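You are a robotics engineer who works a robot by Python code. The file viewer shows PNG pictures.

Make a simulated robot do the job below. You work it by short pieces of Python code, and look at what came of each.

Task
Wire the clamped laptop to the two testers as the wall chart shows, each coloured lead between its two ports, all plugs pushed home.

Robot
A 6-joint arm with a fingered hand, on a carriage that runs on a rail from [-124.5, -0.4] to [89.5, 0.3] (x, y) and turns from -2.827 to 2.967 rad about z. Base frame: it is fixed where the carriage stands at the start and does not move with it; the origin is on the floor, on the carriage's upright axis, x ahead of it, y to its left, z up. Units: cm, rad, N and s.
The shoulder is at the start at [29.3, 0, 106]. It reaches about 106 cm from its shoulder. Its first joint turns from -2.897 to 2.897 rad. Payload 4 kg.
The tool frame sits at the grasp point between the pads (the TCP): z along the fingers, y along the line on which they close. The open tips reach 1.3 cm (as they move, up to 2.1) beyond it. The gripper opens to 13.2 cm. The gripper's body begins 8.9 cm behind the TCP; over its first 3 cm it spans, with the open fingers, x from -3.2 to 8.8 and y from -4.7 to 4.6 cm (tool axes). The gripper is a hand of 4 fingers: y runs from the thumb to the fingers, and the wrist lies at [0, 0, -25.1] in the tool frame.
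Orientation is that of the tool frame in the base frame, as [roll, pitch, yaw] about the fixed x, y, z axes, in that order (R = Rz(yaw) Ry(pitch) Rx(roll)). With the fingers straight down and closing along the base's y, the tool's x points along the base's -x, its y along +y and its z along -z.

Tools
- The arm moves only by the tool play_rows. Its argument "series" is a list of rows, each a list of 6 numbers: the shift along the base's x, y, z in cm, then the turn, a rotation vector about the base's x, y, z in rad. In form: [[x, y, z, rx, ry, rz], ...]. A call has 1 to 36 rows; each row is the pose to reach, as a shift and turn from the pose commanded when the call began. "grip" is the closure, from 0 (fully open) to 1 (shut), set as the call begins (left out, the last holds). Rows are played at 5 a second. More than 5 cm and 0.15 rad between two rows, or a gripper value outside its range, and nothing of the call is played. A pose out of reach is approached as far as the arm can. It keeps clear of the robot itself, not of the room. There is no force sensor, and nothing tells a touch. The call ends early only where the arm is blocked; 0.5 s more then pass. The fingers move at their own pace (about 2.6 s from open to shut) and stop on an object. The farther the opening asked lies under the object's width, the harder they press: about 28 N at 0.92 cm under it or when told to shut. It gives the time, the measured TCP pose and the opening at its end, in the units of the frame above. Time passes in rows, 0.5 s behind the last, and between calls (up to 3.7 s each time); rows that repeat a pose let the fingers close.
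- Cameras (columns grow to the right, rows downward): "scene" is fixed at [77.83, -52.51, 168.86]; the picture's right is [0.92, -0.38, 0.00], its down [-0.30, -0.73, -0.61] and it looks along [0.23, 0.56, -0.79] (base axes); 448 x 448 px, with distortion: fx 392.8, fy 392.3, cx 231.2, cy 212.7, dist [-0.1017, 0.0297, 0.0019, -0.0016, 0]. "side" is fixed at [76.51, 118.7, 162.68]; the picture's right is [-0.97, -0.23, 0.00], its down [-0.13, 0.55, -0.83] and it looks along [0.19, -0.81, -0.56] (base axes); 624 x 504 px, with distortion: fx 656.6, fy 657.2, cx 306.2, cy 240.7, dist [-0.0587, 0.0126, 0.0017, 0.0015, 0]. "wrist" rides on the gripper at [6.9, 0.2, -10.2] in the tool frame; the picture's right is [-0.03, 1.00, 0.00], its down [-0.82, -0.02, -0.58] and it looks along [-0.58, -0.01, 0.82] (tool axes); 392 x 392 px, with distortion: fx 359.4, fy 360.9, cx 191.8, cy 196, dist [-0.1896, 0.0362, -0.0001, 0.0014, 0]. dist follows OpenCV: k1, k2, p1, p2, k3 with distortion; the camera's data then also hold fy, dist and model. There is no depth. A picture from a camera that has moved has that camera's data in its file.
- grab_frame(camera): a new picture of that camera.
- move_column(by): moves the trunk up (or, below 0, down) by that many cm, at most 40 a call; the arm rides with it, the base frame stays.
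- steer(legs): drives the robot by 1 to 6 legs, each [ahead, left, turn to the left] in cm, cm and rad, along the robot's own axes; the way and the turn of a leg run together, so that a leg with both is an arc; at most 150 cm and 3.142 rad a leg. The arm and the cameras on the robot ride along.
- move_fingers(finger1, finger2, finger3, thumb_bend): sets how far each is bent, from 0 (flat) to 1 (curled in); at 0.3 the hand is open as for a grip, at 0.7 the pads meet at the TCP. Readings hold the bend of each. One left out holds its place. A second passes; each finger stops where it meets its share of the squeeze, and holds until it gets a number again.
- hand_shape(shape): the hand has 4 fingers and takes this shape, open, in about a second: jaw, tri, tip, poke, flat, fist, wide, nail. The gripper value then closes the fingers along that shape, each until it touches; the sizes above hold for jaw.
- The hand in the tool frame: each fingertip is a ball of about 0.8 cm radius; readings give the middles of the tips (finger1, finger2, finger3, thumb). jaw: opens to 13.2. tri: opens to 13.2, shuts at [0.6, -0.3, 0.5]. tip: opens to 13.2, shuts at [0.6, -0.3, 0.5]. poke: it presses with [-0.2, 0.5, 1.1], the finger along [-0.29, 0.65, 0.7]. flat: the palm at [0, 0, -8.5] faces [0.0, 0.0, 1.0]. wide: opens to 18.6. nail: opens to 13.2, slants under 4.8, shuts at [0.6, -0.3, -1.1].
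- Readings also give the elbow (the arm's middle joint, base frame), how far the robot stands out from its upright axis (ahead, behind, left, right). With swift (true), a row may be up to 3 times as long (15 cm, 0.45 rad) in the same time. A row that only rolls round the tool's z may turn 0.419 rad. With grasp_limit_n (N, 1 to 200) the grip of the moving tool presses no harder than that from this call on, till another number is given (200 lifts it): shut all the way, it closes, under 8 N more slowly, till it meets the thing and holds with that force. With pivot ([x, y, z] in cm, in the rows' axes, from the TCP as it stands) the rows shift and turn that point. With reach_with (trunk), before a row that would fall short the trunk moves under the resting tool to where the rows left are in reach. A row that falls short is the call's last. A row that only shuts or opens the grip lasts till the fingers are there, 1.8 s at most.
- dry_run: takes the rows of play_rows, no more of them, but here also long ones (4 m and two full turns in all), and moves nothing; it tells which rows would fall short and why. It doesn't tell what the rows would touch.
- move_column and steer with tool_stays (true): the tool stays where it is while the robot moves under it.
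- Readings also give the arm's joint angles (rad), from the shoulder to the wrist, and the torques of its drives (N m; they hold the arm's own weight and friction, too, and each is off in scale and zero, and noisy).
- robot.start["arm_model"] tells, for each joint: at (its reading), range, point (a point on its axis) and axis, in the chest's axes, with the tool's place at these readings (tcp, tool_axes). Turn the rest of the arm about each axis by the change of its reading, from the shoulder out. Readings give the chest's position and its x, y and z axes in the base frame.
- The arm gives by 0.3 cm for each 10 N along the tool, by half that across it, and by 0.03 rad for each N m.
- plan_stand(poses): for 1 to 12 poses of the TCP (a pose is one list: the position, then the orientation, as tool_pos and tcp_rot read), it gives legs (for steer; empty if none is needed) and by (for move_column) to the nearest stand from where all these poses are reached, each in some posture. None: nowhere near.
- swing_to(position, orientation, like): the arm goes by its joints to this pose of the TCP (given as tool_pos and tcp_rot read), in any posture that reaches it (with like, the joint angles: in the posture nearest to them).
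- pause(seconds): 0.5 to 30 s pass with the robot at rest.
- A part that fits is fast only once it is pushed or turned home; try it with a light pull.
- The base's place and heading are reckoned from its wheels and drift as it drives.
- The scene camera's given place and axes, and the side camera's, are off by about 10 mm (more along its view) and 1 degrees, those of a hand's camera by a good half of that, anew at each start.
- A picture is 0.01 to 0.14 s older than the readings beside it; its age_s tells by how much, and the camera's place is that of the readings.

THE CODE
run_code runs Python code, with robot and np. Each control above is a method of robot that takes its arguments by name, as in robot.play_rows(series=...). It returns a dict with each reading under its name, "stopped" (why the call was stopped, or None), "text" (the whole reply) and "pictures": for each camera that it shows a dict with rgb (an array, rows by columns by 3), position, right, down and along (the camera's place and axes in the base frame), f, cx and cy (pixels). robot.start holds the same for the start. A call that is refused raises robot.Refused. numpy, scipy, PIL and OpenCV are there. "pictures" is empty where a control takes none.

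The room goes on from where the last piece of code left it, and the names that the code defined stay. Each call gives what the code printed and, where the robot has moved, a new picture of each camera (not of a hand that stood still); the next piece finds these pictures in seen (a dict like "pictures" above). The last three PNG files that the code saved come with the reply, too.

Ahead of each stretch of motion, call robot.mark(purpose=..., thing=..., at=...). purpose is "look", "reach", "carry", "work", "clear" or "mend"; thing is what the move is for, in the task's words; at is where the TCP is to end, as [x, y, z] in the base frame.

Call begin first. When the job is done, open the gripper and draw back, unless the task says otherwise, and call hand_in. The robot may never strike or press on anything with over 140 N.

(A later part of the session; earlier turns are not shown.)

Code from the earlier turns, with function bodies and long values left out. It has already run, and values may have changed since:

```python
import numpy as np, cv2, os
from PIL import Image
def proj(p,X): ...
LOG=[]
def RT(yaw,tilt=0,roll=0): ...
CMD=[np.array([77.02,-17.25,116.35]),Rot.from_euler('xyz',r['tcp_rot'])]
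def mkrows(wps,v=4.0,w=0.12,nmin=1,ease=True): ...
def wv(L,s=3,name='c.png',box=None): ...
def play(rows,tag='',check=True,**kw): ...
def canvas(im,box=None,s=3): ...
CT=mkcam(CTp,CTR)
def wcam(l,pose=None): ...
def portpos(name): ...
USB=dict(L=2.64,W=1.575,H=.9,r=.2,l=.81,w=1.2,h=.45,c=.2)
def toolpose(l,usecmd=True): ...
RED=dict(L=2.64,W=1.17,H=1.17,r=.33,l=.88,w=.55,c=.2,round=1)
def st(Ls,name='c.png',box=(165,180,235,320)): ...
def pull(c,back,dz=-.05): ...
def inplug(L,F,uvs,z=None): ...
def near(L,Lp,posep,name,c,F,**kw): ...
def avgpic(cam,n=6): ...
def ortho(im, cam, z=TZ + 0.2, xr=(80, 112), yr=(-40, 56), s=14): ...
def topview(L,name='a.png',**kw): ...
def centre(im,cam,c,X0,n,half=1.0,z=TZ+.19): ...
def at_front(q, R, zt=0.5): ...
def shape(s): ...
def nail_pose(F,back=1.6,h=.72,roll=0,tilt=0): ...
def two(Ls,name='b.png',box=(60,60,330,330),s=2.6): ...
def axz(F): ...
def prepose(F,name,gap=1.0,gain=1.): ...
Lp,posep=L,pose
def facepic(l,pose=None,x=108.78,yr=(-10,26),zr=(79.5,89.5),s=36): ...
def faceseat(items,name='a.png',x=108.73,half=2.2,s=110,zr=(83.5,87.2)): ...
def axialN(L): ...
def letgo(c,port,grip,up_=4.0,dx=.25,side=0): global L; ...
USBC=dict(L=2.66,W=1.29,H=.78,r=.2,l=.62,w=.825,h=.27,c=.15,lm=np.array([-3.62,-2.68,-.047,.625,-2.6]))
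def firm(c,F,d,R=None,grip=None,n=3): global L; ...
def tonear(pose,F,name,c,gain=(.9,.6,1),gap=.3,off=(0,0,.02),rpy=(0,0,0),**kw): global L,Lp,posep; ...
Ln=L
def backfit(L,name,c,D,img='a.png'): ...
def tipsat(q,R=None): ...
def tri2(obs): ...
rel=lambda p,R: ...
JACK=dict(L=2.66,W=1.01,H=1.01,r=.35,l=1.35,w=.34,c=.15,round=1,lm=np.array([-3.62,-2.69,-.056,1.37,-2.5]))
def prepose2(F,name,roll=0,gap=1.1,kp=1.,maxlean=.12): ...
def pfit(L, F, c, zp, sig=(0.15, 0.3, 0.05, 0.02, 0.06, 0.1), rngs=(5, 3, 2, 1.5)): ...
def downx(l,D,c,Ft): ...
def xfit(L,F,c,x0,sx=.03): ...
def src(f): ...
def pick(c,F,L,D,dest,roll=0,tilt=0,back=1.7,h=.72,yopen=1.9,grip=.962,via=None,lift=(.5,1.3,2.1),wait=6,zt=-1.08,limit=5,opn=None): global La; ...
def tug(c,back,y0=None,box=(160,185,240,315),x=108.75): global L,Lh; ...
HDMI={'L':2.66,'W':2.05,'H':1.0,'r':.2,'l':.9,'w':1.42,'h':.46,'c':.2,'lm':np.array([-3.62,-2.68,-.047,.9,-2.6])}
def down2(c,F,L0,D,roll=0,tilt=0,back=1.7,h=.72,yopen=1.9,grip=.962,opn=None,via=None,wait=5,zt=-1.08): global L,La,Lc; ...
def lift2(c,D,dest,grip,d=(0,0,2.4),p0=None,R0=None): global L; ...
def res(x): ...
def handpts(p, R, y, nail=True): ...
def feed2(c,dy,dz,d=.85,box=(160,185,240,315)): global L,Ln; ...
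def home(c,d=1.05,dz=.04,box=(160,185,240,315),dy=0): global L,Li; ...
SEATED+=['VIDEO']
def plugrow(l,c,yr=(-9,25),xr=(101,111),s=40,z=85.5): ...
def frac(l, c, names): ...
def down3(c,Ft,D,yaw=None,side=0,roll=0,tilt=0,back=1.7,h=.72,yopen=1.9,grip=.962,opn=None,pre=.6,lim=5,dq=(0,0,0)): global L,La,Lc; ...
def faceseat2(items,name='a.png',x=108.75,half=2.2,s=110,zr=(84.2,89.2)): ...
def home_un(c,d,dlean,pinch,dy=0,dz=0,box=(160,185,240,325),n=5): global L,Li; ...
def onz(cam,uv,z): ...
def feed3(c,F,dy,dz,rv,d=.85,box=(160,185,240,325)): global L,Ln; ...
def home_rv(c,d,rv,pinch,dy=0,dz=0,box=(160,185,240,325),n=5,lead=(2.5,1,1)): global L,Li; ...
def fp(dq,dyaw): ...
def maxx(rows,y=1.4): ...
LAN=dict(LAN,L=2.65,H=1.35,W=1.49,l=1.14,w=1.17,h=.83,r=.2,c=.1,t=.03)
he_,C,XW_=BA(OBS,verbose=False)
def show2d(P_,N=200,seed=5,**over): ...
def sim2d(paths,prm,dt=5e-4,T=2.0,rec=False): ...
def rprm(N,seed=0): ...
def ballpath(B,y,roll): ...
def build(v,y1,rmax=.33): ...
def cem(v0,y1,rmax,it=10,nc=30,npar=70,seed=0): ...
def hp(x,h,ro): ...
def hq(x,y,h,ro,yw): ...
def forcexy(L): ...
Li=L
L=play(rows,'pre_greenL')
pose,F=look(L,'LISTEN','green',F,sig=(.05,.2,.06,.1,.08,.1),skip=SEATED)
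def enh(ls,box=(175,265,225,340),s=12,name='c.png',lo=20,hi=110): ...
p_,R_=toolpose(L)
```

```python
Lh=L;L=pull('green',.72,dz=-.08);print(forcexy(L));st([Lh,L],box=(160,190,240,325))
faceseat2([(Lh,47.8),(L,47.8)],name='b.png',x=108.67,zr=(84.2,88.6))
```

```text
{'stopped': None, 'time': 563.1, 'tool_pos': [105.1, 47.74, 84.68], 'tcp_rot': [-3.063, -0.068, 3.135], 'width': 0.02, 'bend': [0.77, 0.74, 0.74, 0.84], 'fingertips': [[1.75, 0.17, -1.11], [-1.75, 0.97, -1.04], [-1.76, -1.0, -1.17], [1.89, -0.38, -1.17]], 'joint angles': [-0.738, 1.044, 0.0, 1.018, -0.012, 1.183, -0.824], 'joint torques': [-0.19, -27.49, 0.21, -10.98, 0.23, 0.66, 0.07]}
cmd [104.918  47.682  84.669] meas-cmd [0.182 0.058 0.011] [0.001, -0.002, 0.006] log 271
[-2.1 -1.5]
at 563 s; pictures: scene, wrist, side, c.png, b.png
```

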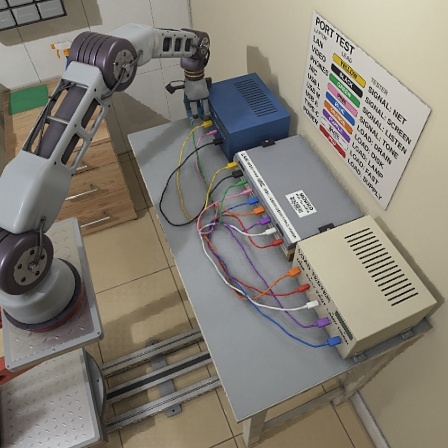

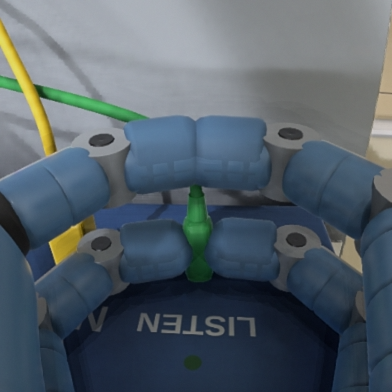

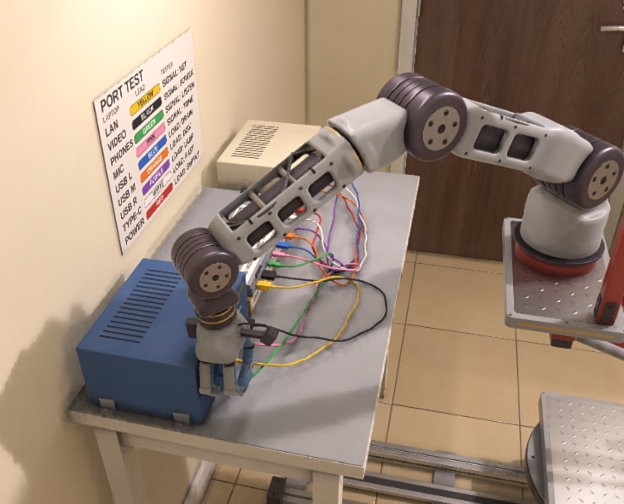

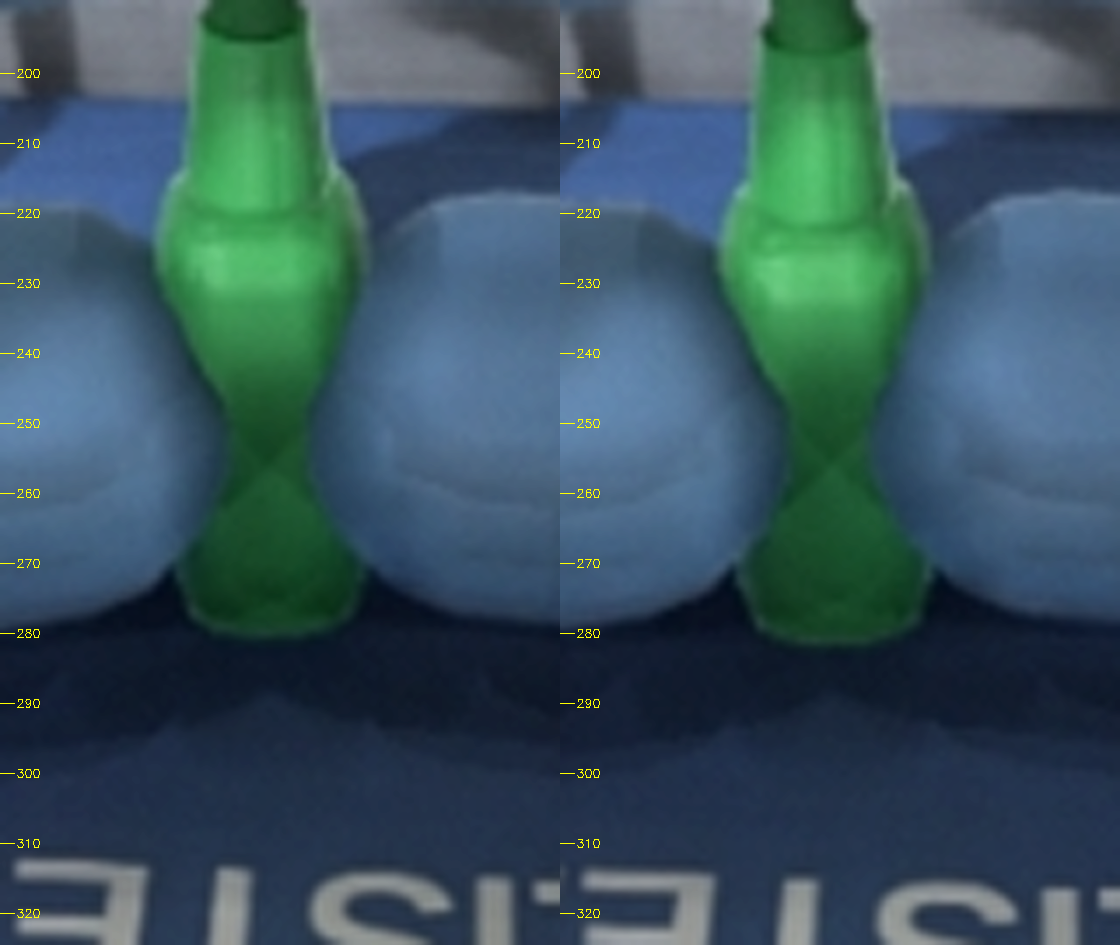

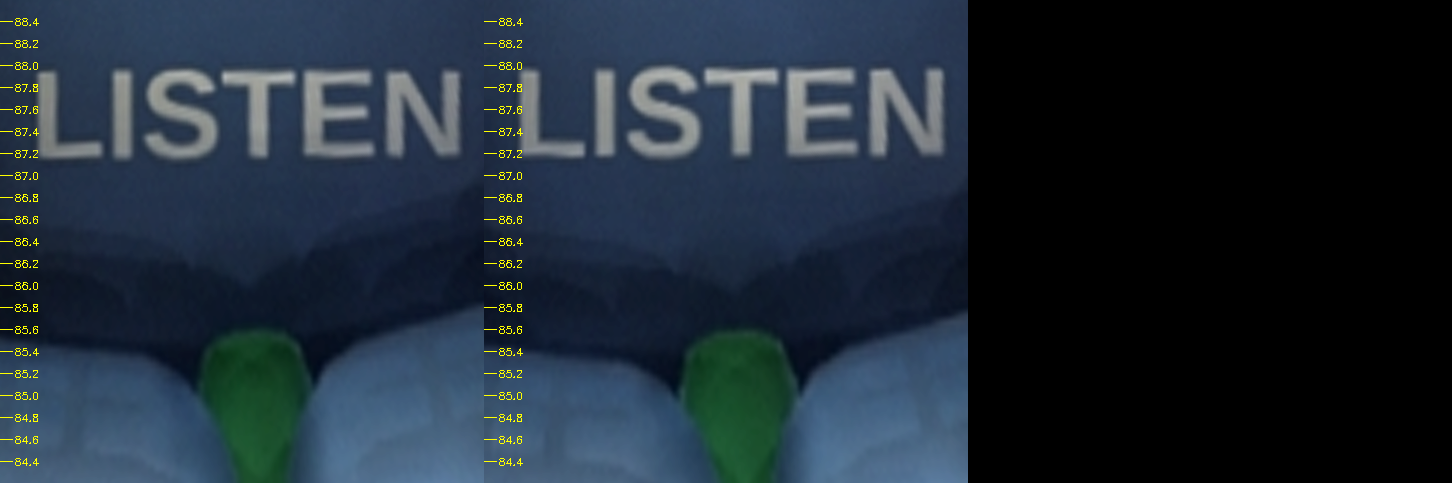

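```python
L=play([[-.14,.03,0,0,0,0]],'pull_green');print(forcexy(L),axialN(L));faceseat2([(Lh,47.8),(L,47.8)],name='b.png',x=108.67,zr=(84.2,88.6))
```

```text
{'stopped': None, 'time': 563.5, 'tool_pos': [105.05, 47.73, 84.67], 'tcp_rot': [-3.063, -0.068, 3.135], 'width': 0.02, 'bend': [0.77, 0.74, 0.74, 0.84], 'fingertips': [[1.75, 0.17, -1.11], [-1.75, 0.97, -1.04], [-1.76, -1.0, -1.17], [1.89, -0.38, -1.17]], 'joint angles': [-0.738, 1.042, 0.0, 1.019, -0.012, 1.183, -0.824], 'joint torques': [-1.9, -27.26, -0.41, -10.28, 0.67, 1.09, 0.08]}
cmd [104.778  47.712  84.669] meas-cmd [0.272 0.018 0.001] [0.001, -0.002, 0.006] log 272
[-4.9 -0.9] -4.2578125
at 564 s; pictures: scene, wrist, side, b.png
```

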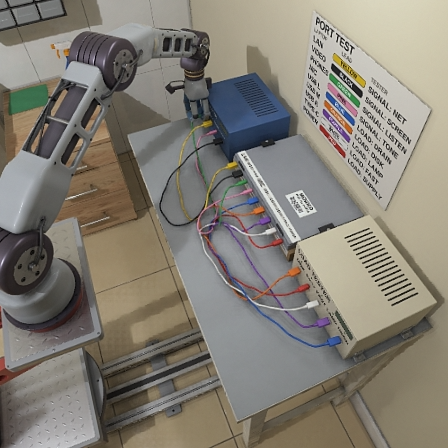

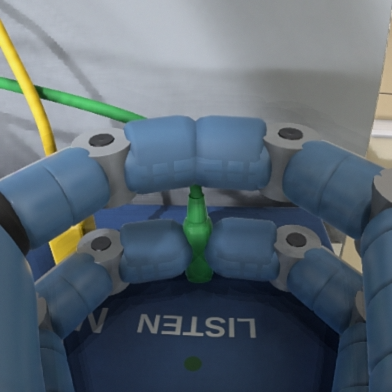

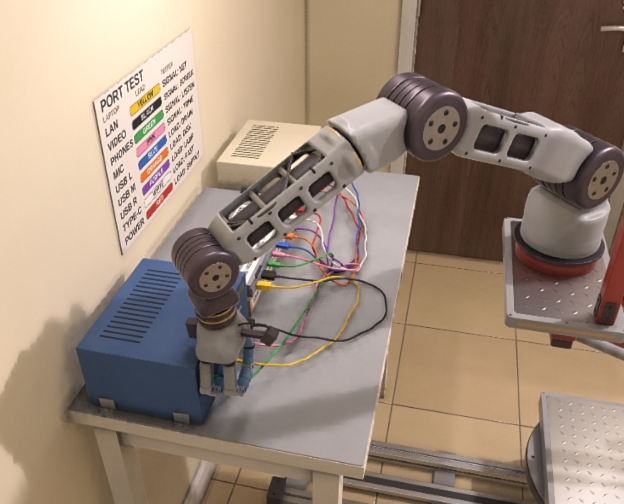

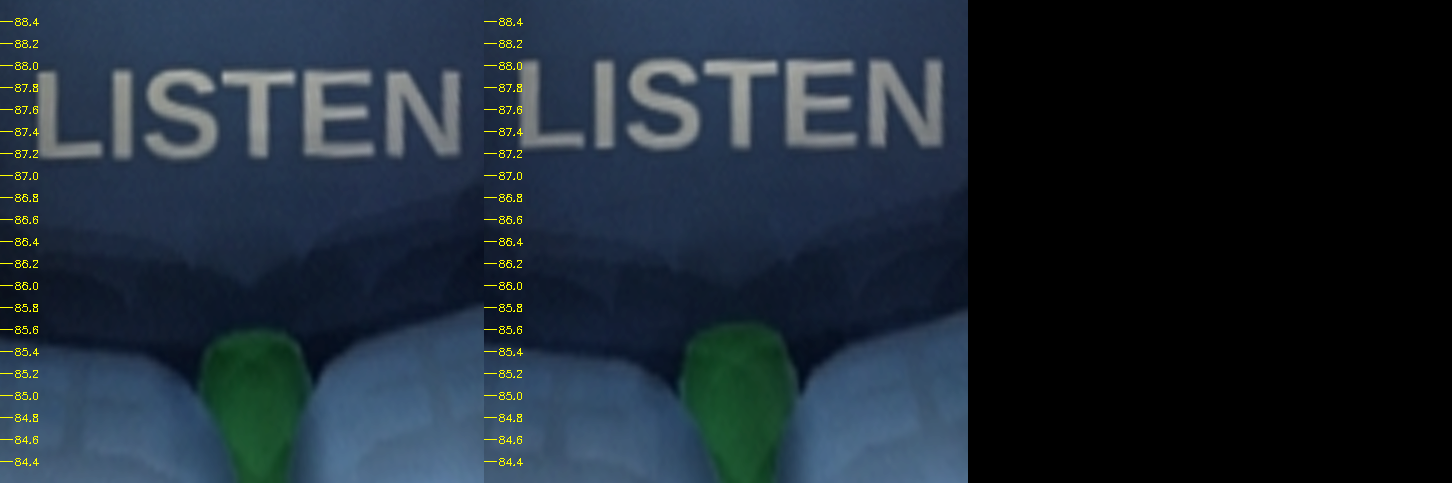

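```python
letgo('green','LISTEN',.885,up_=4.6,dx=.26,side=.3)
SEATED.append('LISTEN');print(len(SEATED),SEATED)
```

```text
{'stopped': None, 'time': 565.4, 'tool_pos': [103.63, 48.07, 89.26], 'tcp_rot': [-3.062, -0.068, 3.133], 'width': 1.51, 'bend': [0.71, 0.71, 0.71, 0.56], 'fingertips': [[1.78, 1.4, -1.08], [-1.76, 1.59, -1.07], [-1.8, -1.58, -1.15], [1.9, -1.64, -1.1]], 'joint angles': [-0.754, 0.97, 0.0, 1.042, -0.01, 1.234, -0.806], 'joint torques': [0.12, -27.84, -0.36, -11.7, 0.11, 0.04, -0.01]}
cmd [103.578  48.012  89.269] meas-cmd [ 0.052  0.058 -0.009] [0.0, -0.002, 0.005] log 273
18 ['POWER', 'TYPEC', 'USBR', 'USBM', 'USBL', 'MIC', 'PHONES', 'TONE', 'SCREEN', 'VIDEO', 'LAMP', 'SUPPLY', 'DISK', 'DRAIN', 'FAST', 'LAN', 'NET', 'LISTEN']
at 565 s; pictures: scene, wrist, side, a.png, b.png, c.png
```

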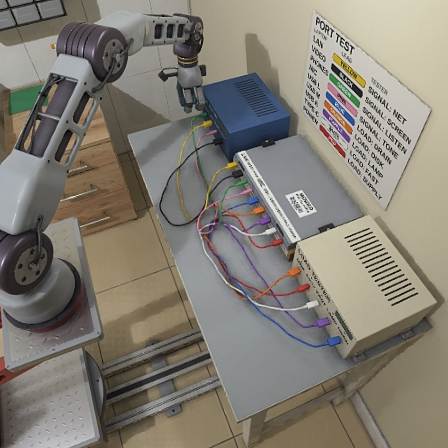

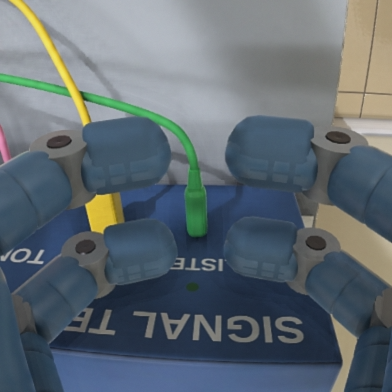

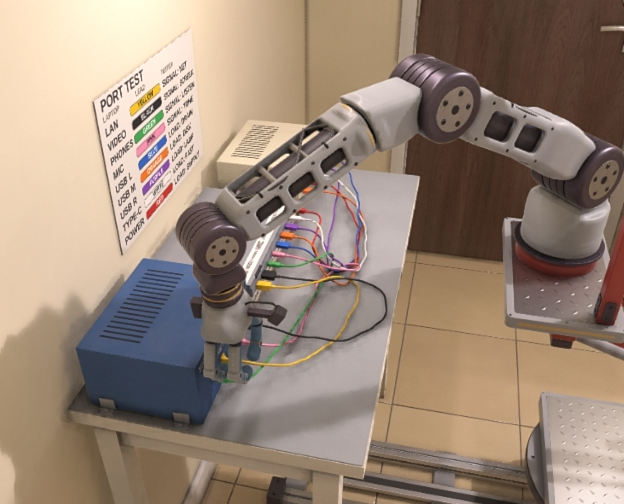

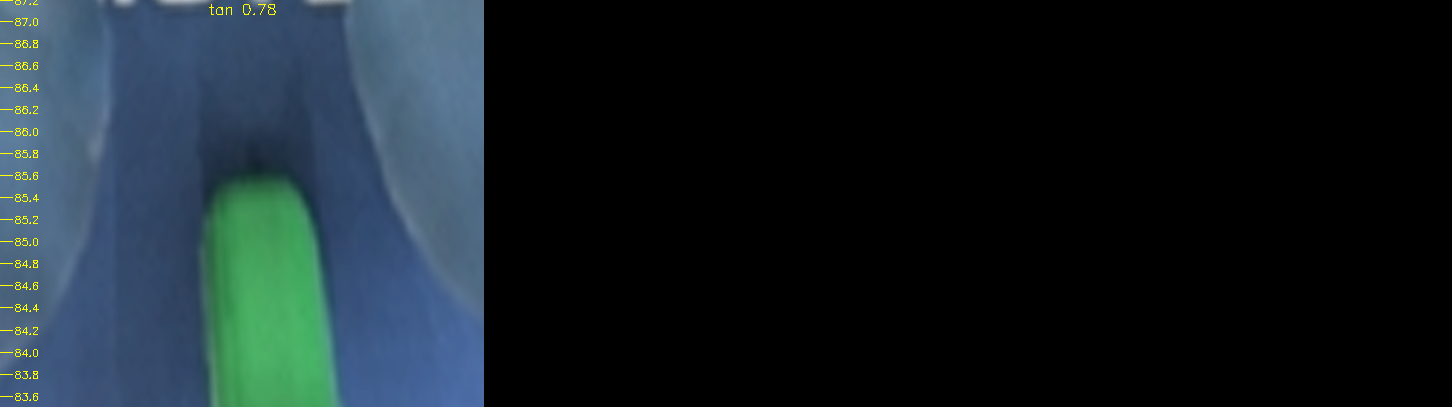

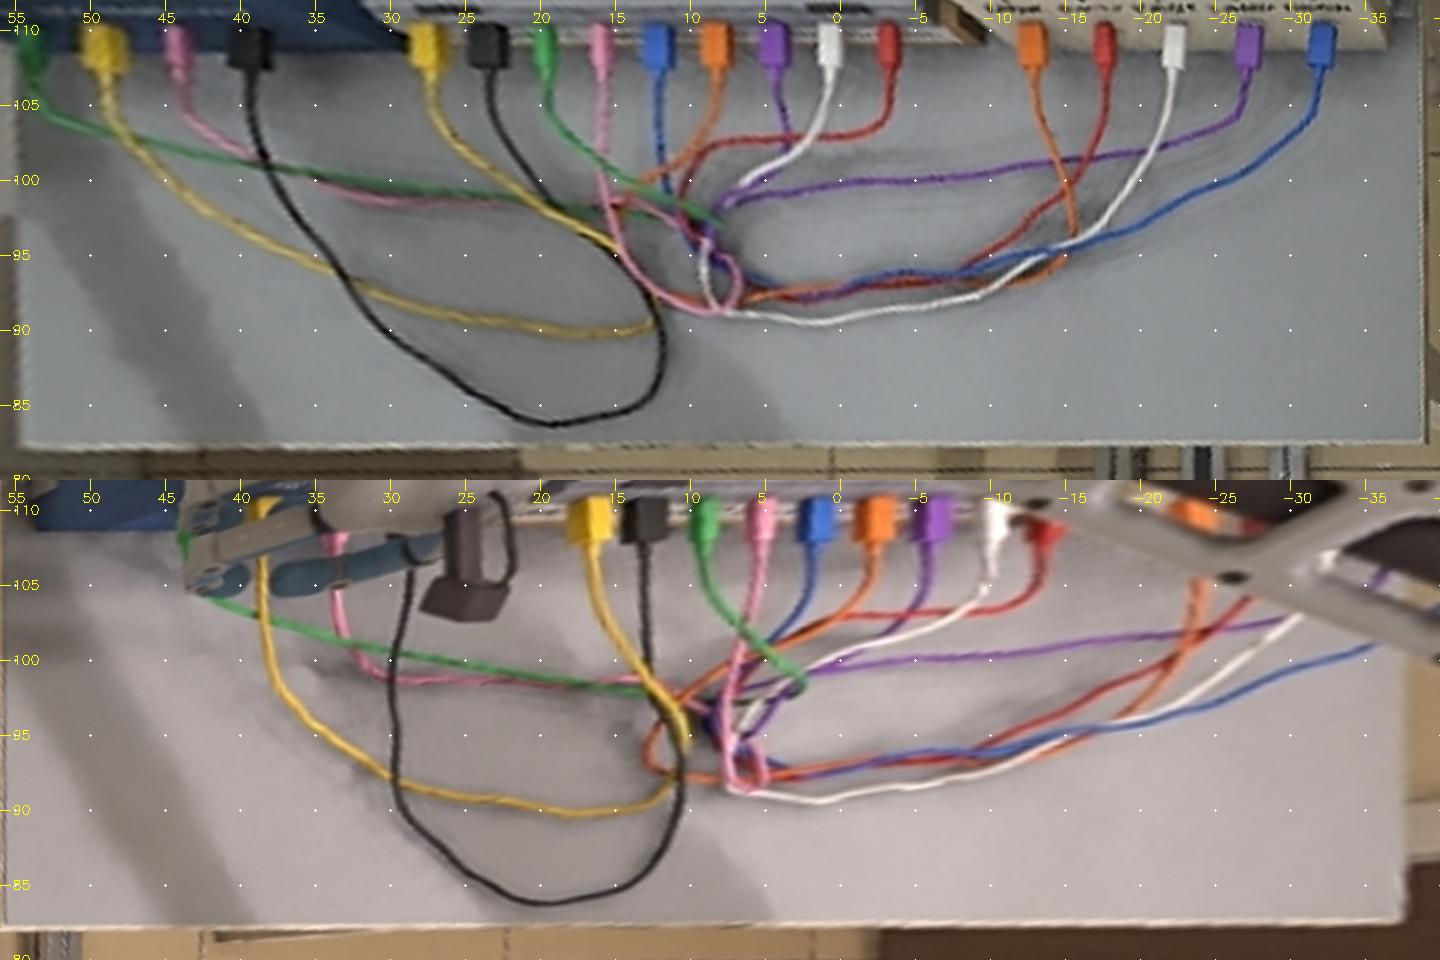

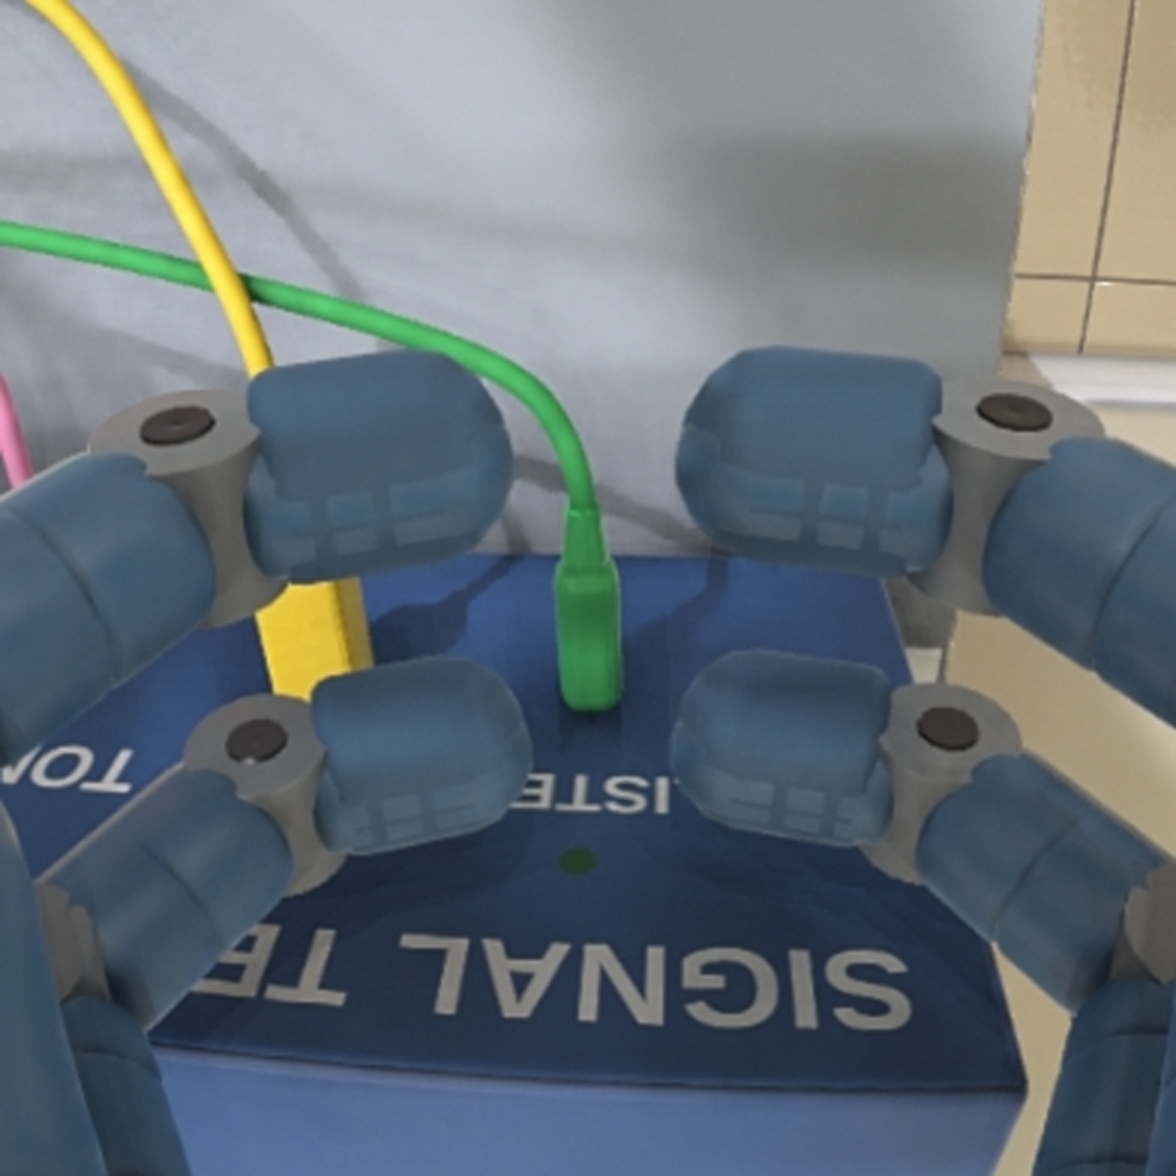

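```python
AV={'p':{c:{'rgb':avgpic(c,6)} for c in('scene','side')}}
PL=[('POWER','red',41),('TYPEC','white',88),('USBR','purple',94),('USBM','orange',94),('USBL','blue',77),('MIC','pink',108),('PHONES','green',119),('VIDEO','black',162),('LAN','yellow',244),('DRAIN','blue',218),('LAMP','purple',180),('FAST','white',228),('SUPPLY','red',190),('DISK','orange',200),('SCREEN','black',140),('TONE','pink',130),('NET','yellow',262),('LISTEN','green',273)]
def patch(l,c,n,s=20):
    x0,y0,z0=portpos(n)[0];xs=np.arange(x0-3.9,x0-.9,1/s);ys=np.arange(y0-1.3,y0+1.3,1/s);X,Y=np.meshgrid(xs,ys)
    uv=proj(C[c],np.stack([X.ravel(),Y.ravel(),np.full(X.size,85.4)],1)).astype(np.float32).reshape(*X.shape,2)
    return cv2.remap(l['p'][c]['rgb'].astype(np.float32),uv[...,0],uv[...,1],cv2.INTER_CUBIC)
def shift(a,b,s=20):
    a=a/a.mean();b=b/b.mean();gy,gx=np.gradient((a+b)/2,axis=(0,1));m=(a+b)/2
    A=np.stack([gx.ravel(),gy.ravel()]+[(m*(np.arange(3)==k)).ravel() for k in range(3)]+[np.ones(a.size)],1);x,*_=np.linalg.lstsq(A,(a-b).ravel(),rcond=None);r=(a-b).ravel()-A@x
    return x[0]/s,x[1]/s,r.std()
for n,col,i0 in PL:
    out=[]
    for c in('scene','side'):
        b=patch(AV,c,n);o=[]
        for i in range(i0,min(i0+14,len(LOG))):
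            if c in LOG[i]['p']: o.append((i,)+shift(patch(LOG[i],c,n),b))
        o=np.array(o);k=np.argsort(o[:,3])[:4];out.append('%s dx %+.3f dy %+.3f (res %.3f, logs %s)'%(c,np.median(o[k,1]),np.median(o[k,2]),np.median(o[k,3]),sorted(o[k,0].astype(int).tolist())))
    print('%-7s'%n,' | '.join(out))
```

```text
POWER   scene dx -0.016 dy -0.059 (res 0.087, logs [47, 52, 53, 54]) | side dx +0.077 dy -0.076 (res 0.210, logs [43, 44, 46, 47])
TYPEC   scene dx -0.021 dy +0.078 (res 0.059, logs [92, 93, 94, 101]) | side dx -0.038 dy -0.058 (res 0.062, logs [95, 96, 98, 100])
USBR    scene dx -0.023 dy -0.002 (res 0.041, logs [101, 102, 103, 104]) | side dx -0.028 dy +0.032 (res 0.063, logs [96, 97, 100, 101])
USBM    scene dx -0.004 dy +0.067 (res 0.067, logs [101, 102, 103, 104]) | side dx +0.021 dy -0.052 (res 0.055, logs [96, 100, 102, 103])
USBL    scene dx -0.071 dy -0.110 (res 0.094, logs [78, 79, 80, 81]) | side dx -0.071 dy +0.333 (res 0.116, logs [78, 80, 81, 88])
MIC     scene dx -0.003 dy -0.026 (res 0.052, logs [113, 119, 120, 121]) | side dx +0.011 dy +0.042 (res 0.072, logs [109, 110, 111, 112])
PHONES  scene dx -0.040 dy -0.022 (res 0.080, logs [122, 123, 129, 130]) | side dx -0.009 dy +0.026 (res 0.055, logs [128, 129, 131, 132])
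VIDEO   scene dx +0.031 dy +0.023 (res 0.124, logs [170, 172, 173, 175]) | side dx -0.000 dy -0.052 (res 0.056, logs [163, 169, 172, 173])
LAN     scene dx -0.033 dy -0.025 (res 0.029, logs [252, 254, 255, 256]) | side dx +0.005 dy +0.059 (res 0.034, logs [246, 247, 248, 249])
DRAIN   scene dx -0.001 dy +0.032 (res 0.044, logs [222, 229, 230, 231]) | side dx -0.130 dy +0.019 (res 0.438, logs [223, 228, 229, 231])
LAMP    scene dx -0.070 dy -0.059 (res 0.092, logs [181, 182, 183, 184]) | side dx -0.009 dy -0.166 (res 0.356, logs [182, 183, 184, 185])
FAST    scene dx -0.002 dy +0.015 (res 0.021, logs [237, 239, 240, 241]) | side dx -0.073 dy -0.028 (res 0.241, logs [228, 232, 240, 241])
SUPPLY  scene dx -0.052 dy -0.030 (res 0.079, logs [192, 193, 202, 203]) | side dx +0.093 dy -0.172 (res 0.180, logs [196, 197, 198, 199])
DISK    scene dx -0.058 dy -0.067 (res 0.087, logs [201, 203, 204, 209]) | side dx +0.345 dy +0.157 (res 0.260, logs [210, 211, 212, 213])
SCREEN  scene dx -0.033 dy -0.119 (res 0.128, logs [141, 142, 143, 144]) | side dx -0.195 dy +0.063 (res 0.451, logs [140, 151, 152, 153])
TONE    scene dx +0.057 dy -0.016 (res 0.075, logs [132, 141, 142, 143]) | side dx +0.056 dy -0.131 (res 0.323, logs [130, 141, 142, 143])
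NET     scene dx -0.008 dy -0.029 (res 0.062, logs [263, 266, 272, 273]) | side dx -0.094 dy -0.011 (res 0.180, logs [263, 266, 267, 273])
LISTEN  scene dx -0.003 dy -0.003 (res 0.011, logs [273]) | side dx -0.002 dy +0.002 (res 0.009, logs [273])
at 565 s; pictures: none, as the robot has not moved
```

```python
R=RT(0)
robot.mark(purpose='look',thing='plugs in the signal tester: are all pushed home',at=[111.3,39.0,94.4])
wps=[(np.array([103.8,45.8,93.2]),RT(0,-.03,-.04)),(np.array([106.5,42.5,94.8]),R),(np.array([111.3,39.0,94.4]),R)]
rows=mkrows(wps,3.5,.13);print(len(rows),maxx(rows,1.6));print(np.round(CMD[0]+rows[:,:3],1).tolist())
L=play(rows,'look_sig');Lsig=L
def gapview(L,names,name='a.png',s=70,ref=None,n=4,cols=5):
    im=L['p']['wrist']['rgb'] if n==0 else avgpic('wrist',n);L['avg']=im;cam=wcam(L);T_=[]
    for nm in names:
        x0,y0,z0=portpos(nm)[0];D={'usb':USB,'c':USBC,'pow':RED,'jack':JACK,'hdmi':HDMI,'lan':LAN}[portpos(nm)[1]];zt=z0+D['H']/2
        xs=np.arange(x0+1.2,x0-3.6,-1/s);ys=np.arange(y0+1.9,y0-1.9,-1/s);Y,X=np.meshgrid(ys,xs)
        uv=proj(cam,np.stack([X.ravel(),Y.ravel(),np.full(X.size,zt)],1)).astype(np.float32).reshape(*X.shape,2)
        t=np.clip(255*(cv2.remap(im,uv[...,0],uv[...,1],cv2.INTER_CUBIC)/255.)**.7,0,255).astype(np.uint8)[:int(4.75*s),:int(3.75*s)].copy()
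        for dx in np.arange(-3,1.1,.2): v=int(round((1.2-dx)*s));cv2.line(t,(0,v),(16 if abs(dx)<.01 else 7,v),(255,255,0),1)
        cv2.putText(t,'%s %.2f'%(nm,(x0-cam['position'][0])/(cam['position'][2]-zt)),(60,14),0,.5,(255,255,0),1);T_.append(t)
    while len(T_)%cols and len(T_)>cols: T_.append(T_[0]*0)
    Image.fromarray(np.vstack([np.hstack(T_[k:k+cols]) for k in range(0,len(T_),cols)])).save(name)
gapview(L,['LISTEN','NET','TONE','SCREEN'],s=90);wv(L)
```

```text
7 [105.5 105.5   0.    0.    0.    0.    0. ]
[[103.6, 47.6, 90.5], [103.7, 46.5, 92.4], [104.4, 44.7, 94.0], [106.4, 42.6, 94.8], [108.5, 40.8, 94.8], [110.3, 39.6, 94.6], [111.3, 39.0, 94.4]]
{'stopped': None, 'time': 567.2, 'tool_pos': [111.34, 39.05, 94.42], 'tcp_rot': [3.141, 0.002, -3.14], 'width': 1.51, 'bend': [0.71, 0.71, 0.71, 0.56], 'fingertips': [[1.78, 1.4, -1.08], [-1.76, 1.59, -1.07], [-1.8, -1.58, -1.15], [1.9, -1.64, -1.1]], 'joint angles': [-0.583, 0.855, 0.0, 1.122, 0.0, 1.159, -0.99], 'joint torques': [-0.19, -26.72, -0.24, -13.01, -0.02, -0.14, 0.0]}
cmd [111.3  39.   94.4] meas-cmd [0.04 0.05 0.02] [0.001, -0.002, 0.002] log 274
at 567 s; pictures: scene, wrist, side, a.png, c.png
```

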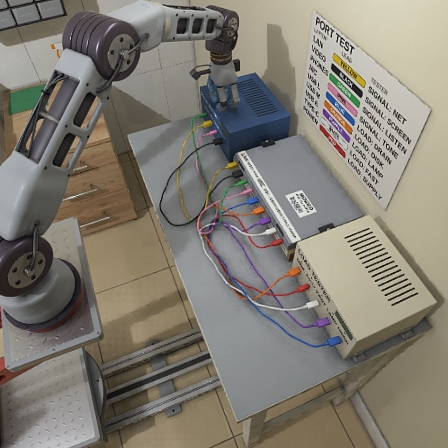

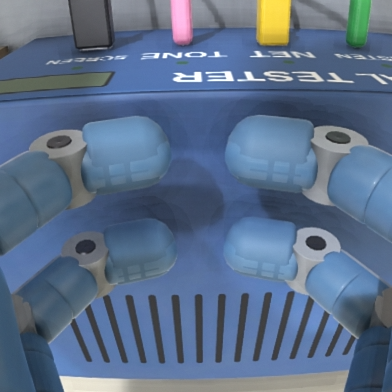

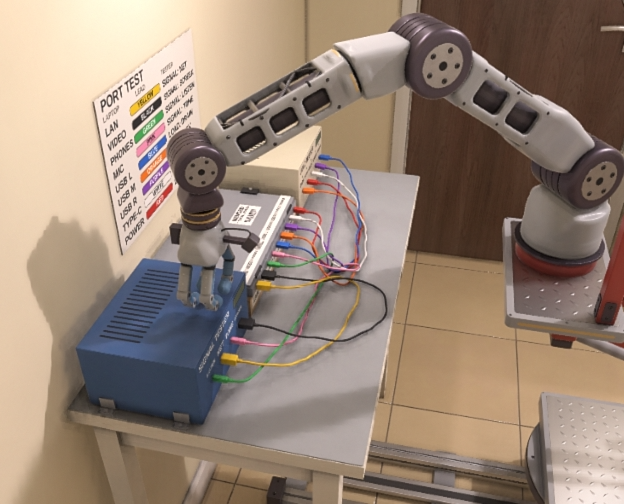

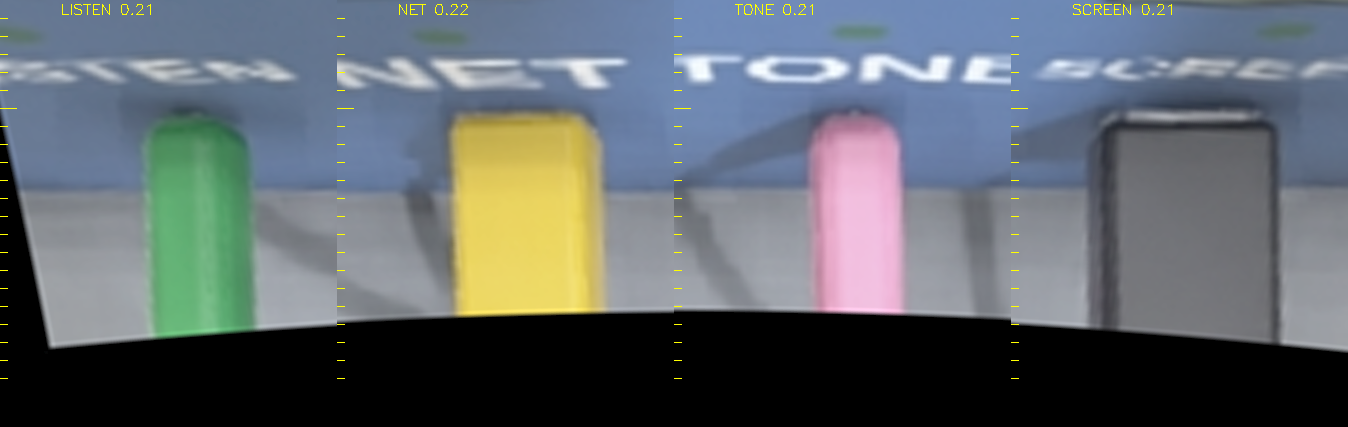

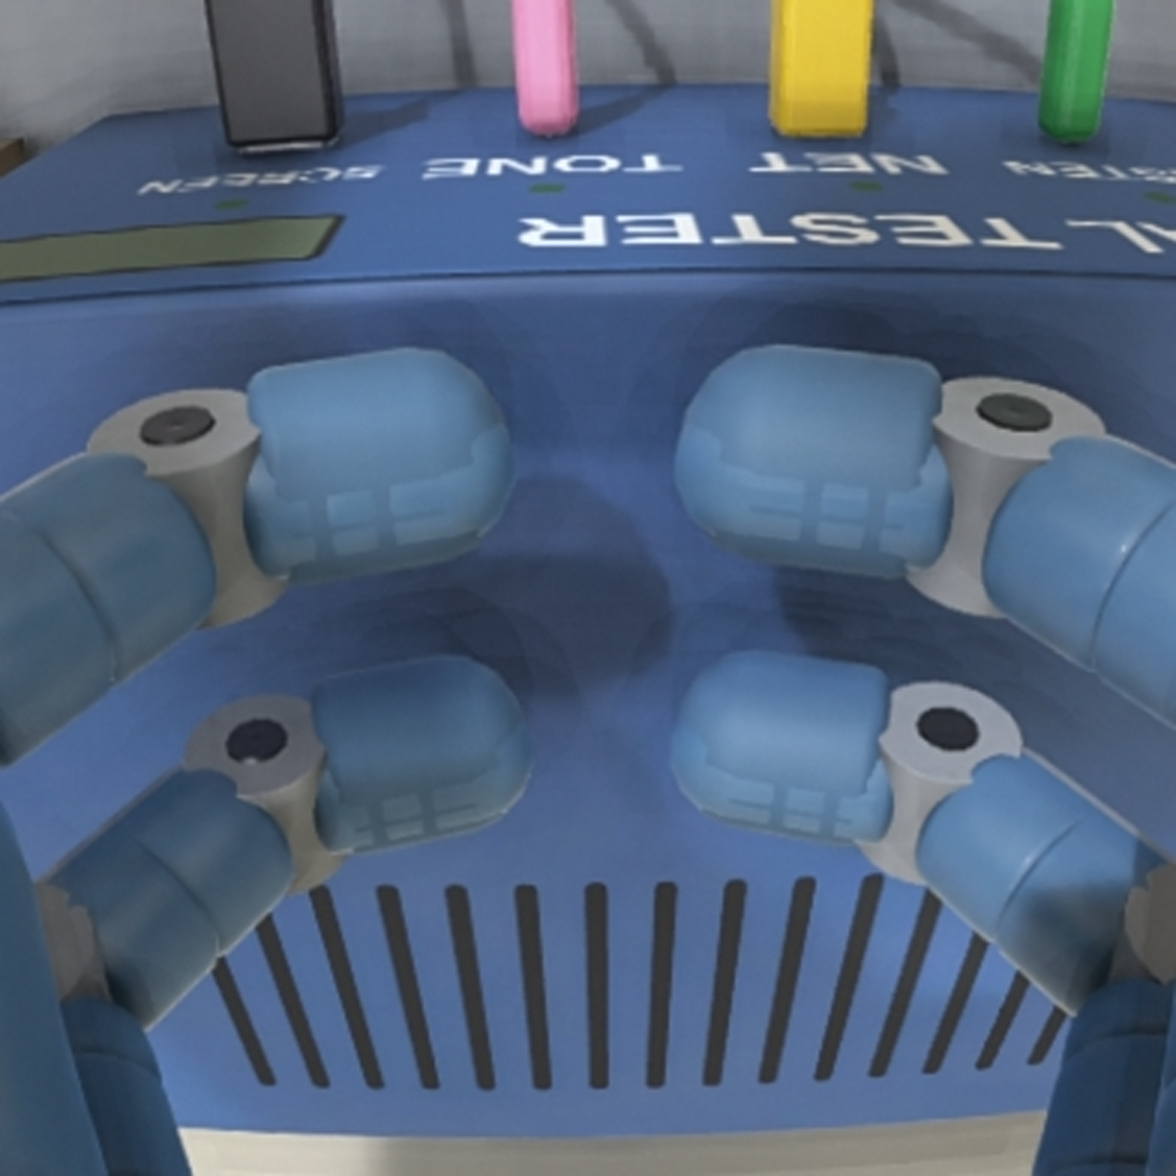

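```python
print(HDMI)
im=L['avg'];T_=[cv2.resize(np.clip(255*(im[20:70,a:a+70]/255.)**.7,0,255).astype(np.uint8),None,fx=10,fy=10,interpolation=cv2.INTER_CUBIC) for a in(55,240)]
Image.fromarray(np.hstack(T_)).save('a.png')
faceseat2([(137,34),(138,34),(139,34),(140,34),(159,19.15),(162,19.15)],name='b.png',x=108.7,zr=(84.4,88.4))
```

```text
{'L': 2.67, 'W': 1.94, 'H': 1.06, 'r': 0.2, 'l': 0.79, 'w': 1.4, 'h': 0.45, 'c': 0.2, 'lm': array([-3.62 , -2.69 , -0.047,  0.79 , -2.61 ]), 't': 0.0}
at 567 s; pictures: a.png, b.png
```

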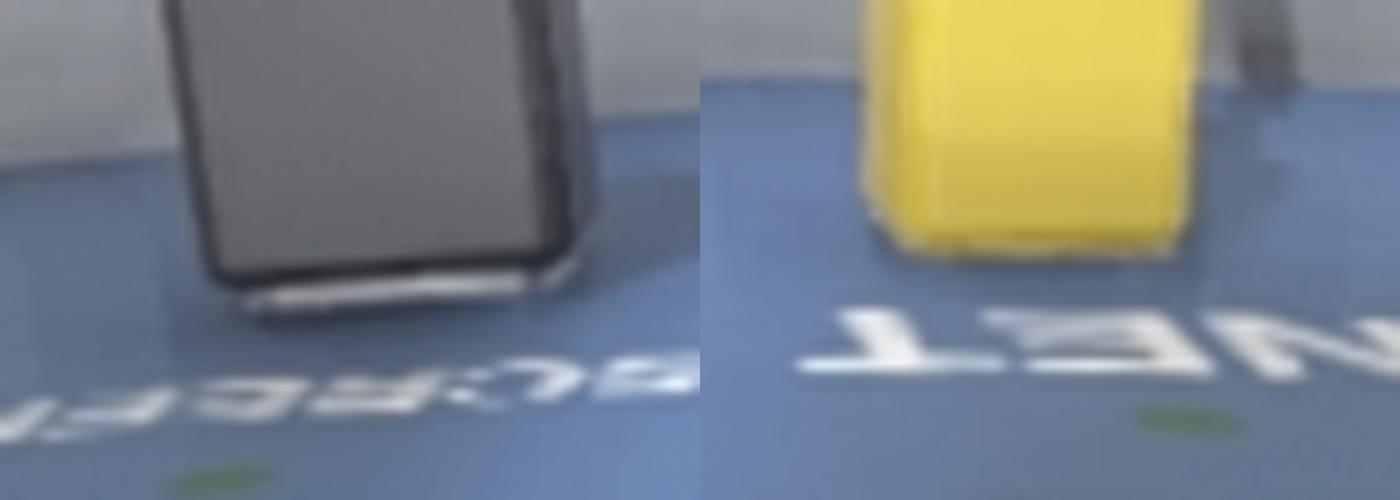

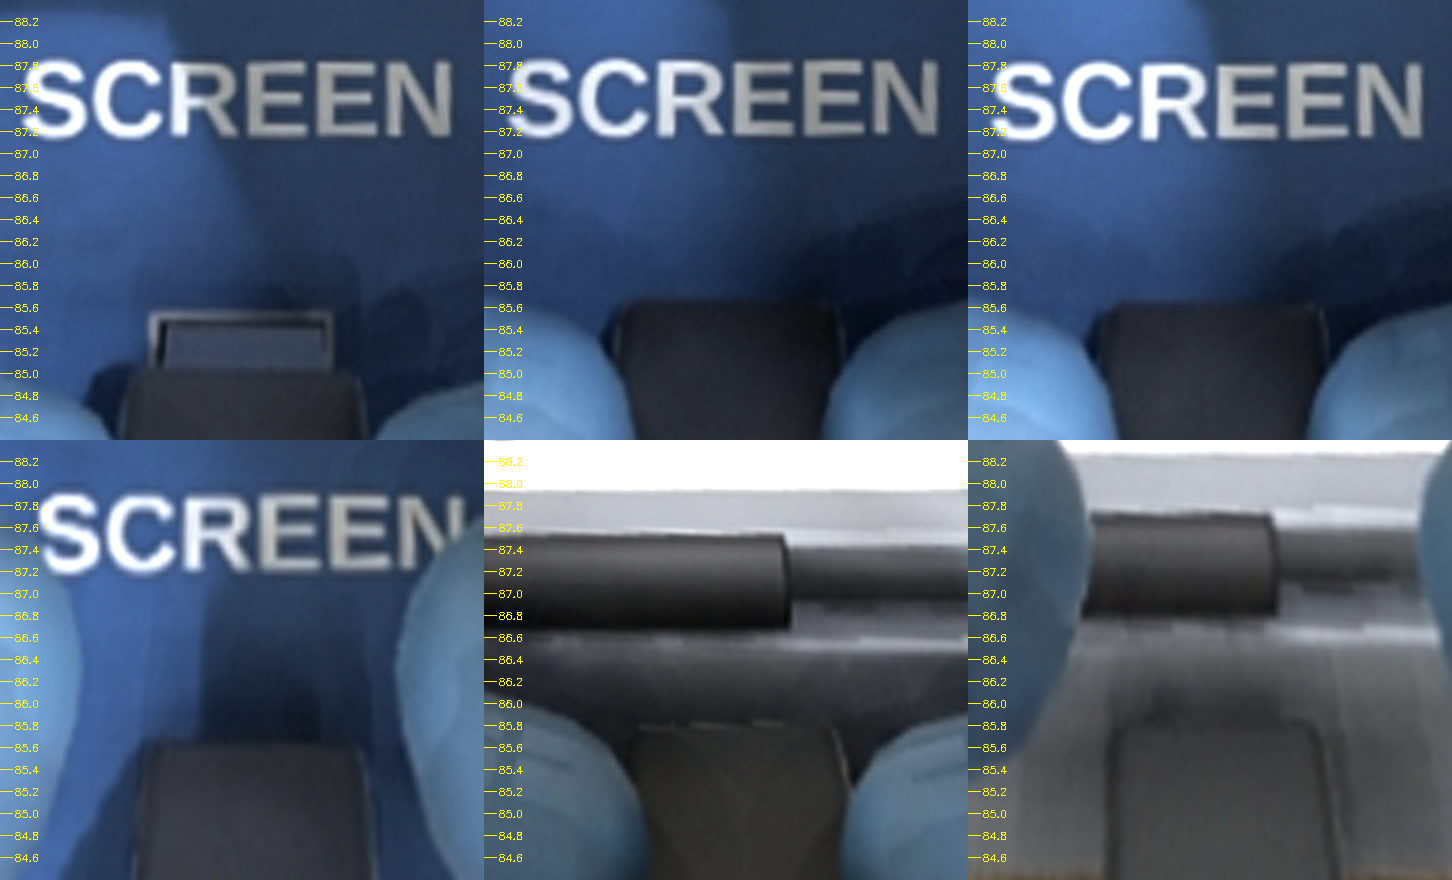

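```python
print([(i,np.round(LOG[i]['cmd'][0],2),np.round(toolpose(LOG[i])[0],2)) for i in(89,90,91,92,93,94,137,138,139)])
R=RT(0,-.08);g=at_front([104.45,33.9,87.6],R,-1.08)
robot.mark(purpose='reach',thing='black plug in SCREEN (press home again)',at=at_front([104.5,33.9,85.55],R,-1.08).tolist())
wps=[(np.array([105.5,36.2,94.7]),RT(0,-.02)),(np.array([102.9,34.3,91.5]),RT(0,-.06)),(g,R)]
rows=mkrows(wps,3.5,.13);print(len(rows),maxx(rows,1.3));print(np.round(CMD[0]+rows[:,:3],1).tolist())
L=play(rows,'hover_screen',grip=.945);wv(L)
cam=wcam(L);Image.fromarray(ortho(L['p']['wrist']['rgb'],cam,z=85.3,xr=(100,110),yr=(29,40),s=80)).save('a.png');print(toolpose(L)[0]-CMD[0])
```

```text
[(89, array([103.54,   1.07,  84.48]), array([103.46,   1.06,  84.66])), (90, array([104.46,   1.12,  84.86]), array([103.52,   1.15,  84.8 ])), (91, array([103.66,   1.12,  84.98]), array([103.59,   1.16,  84.96])), (92, array([103.1,   5.1,  86.7]), array([103.  ,   5.07,  86.69])), (93, array([104.34,   4.76,  85.03]), array([103.61,   4.86,  84.94])), (94, array([102.84,   4.46,  87.33]), array([102.81,   4.58,  87.3 ])), (137, array([105.03,  33.89,  84.56]), array([104.59,  34.02,  84.6 ])), (138, array([106.08,  33.89,  84.59]), array([105.3 ,  34.  ,  84.66])), (139, array([105.03,  33.89,  84.59]), array([105.23,  33.98,  84.67]))]
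7 [  0.    0.    0.    0.  104.7 104.8 104.7]
[[110.1, 38.5, 94.5], [107.9, 37.5, 94.7], [105.5, 36.2, 94.7], [103.5, 34.8, 92.9], [102.7, 34.1, 90.3], [102.6, 33.9, 87.9], [102.6, 33.9, 86.7]]
{'stopped': None, 'time': 569.0, 'tool_pos': [102.63, 33.98, 86.59], 'tcp_rot': [3.14, -0.081, -3.141], 'width': 0.63, 'bend': [0.73, 0.73, 0.73, 0.58], 'fingertips': [[1.76, 1.14, -1.14], [-1.81, 1.19, -1.19], [-1.8, -1.21, -1.06], [1.92, -1.06, -1.1]], 'joint angles': [-0.572, 0.754, 0.0, 1.559, 0.054, 0.897, -1.035], 'joint torques': [0.01, -24.01, -0.27, -10.21, 0.05, -0.07, 0.01]}
cmd [102.569  33.9    86.667] meas-cmd [ 0.061  0.08  -0.077] [0.002, 0.001, 0.0] log 275
[ 0.073  0.007 -0.023]
at 569 s; pictures: scene, wrist, side, c.png, a.png
```

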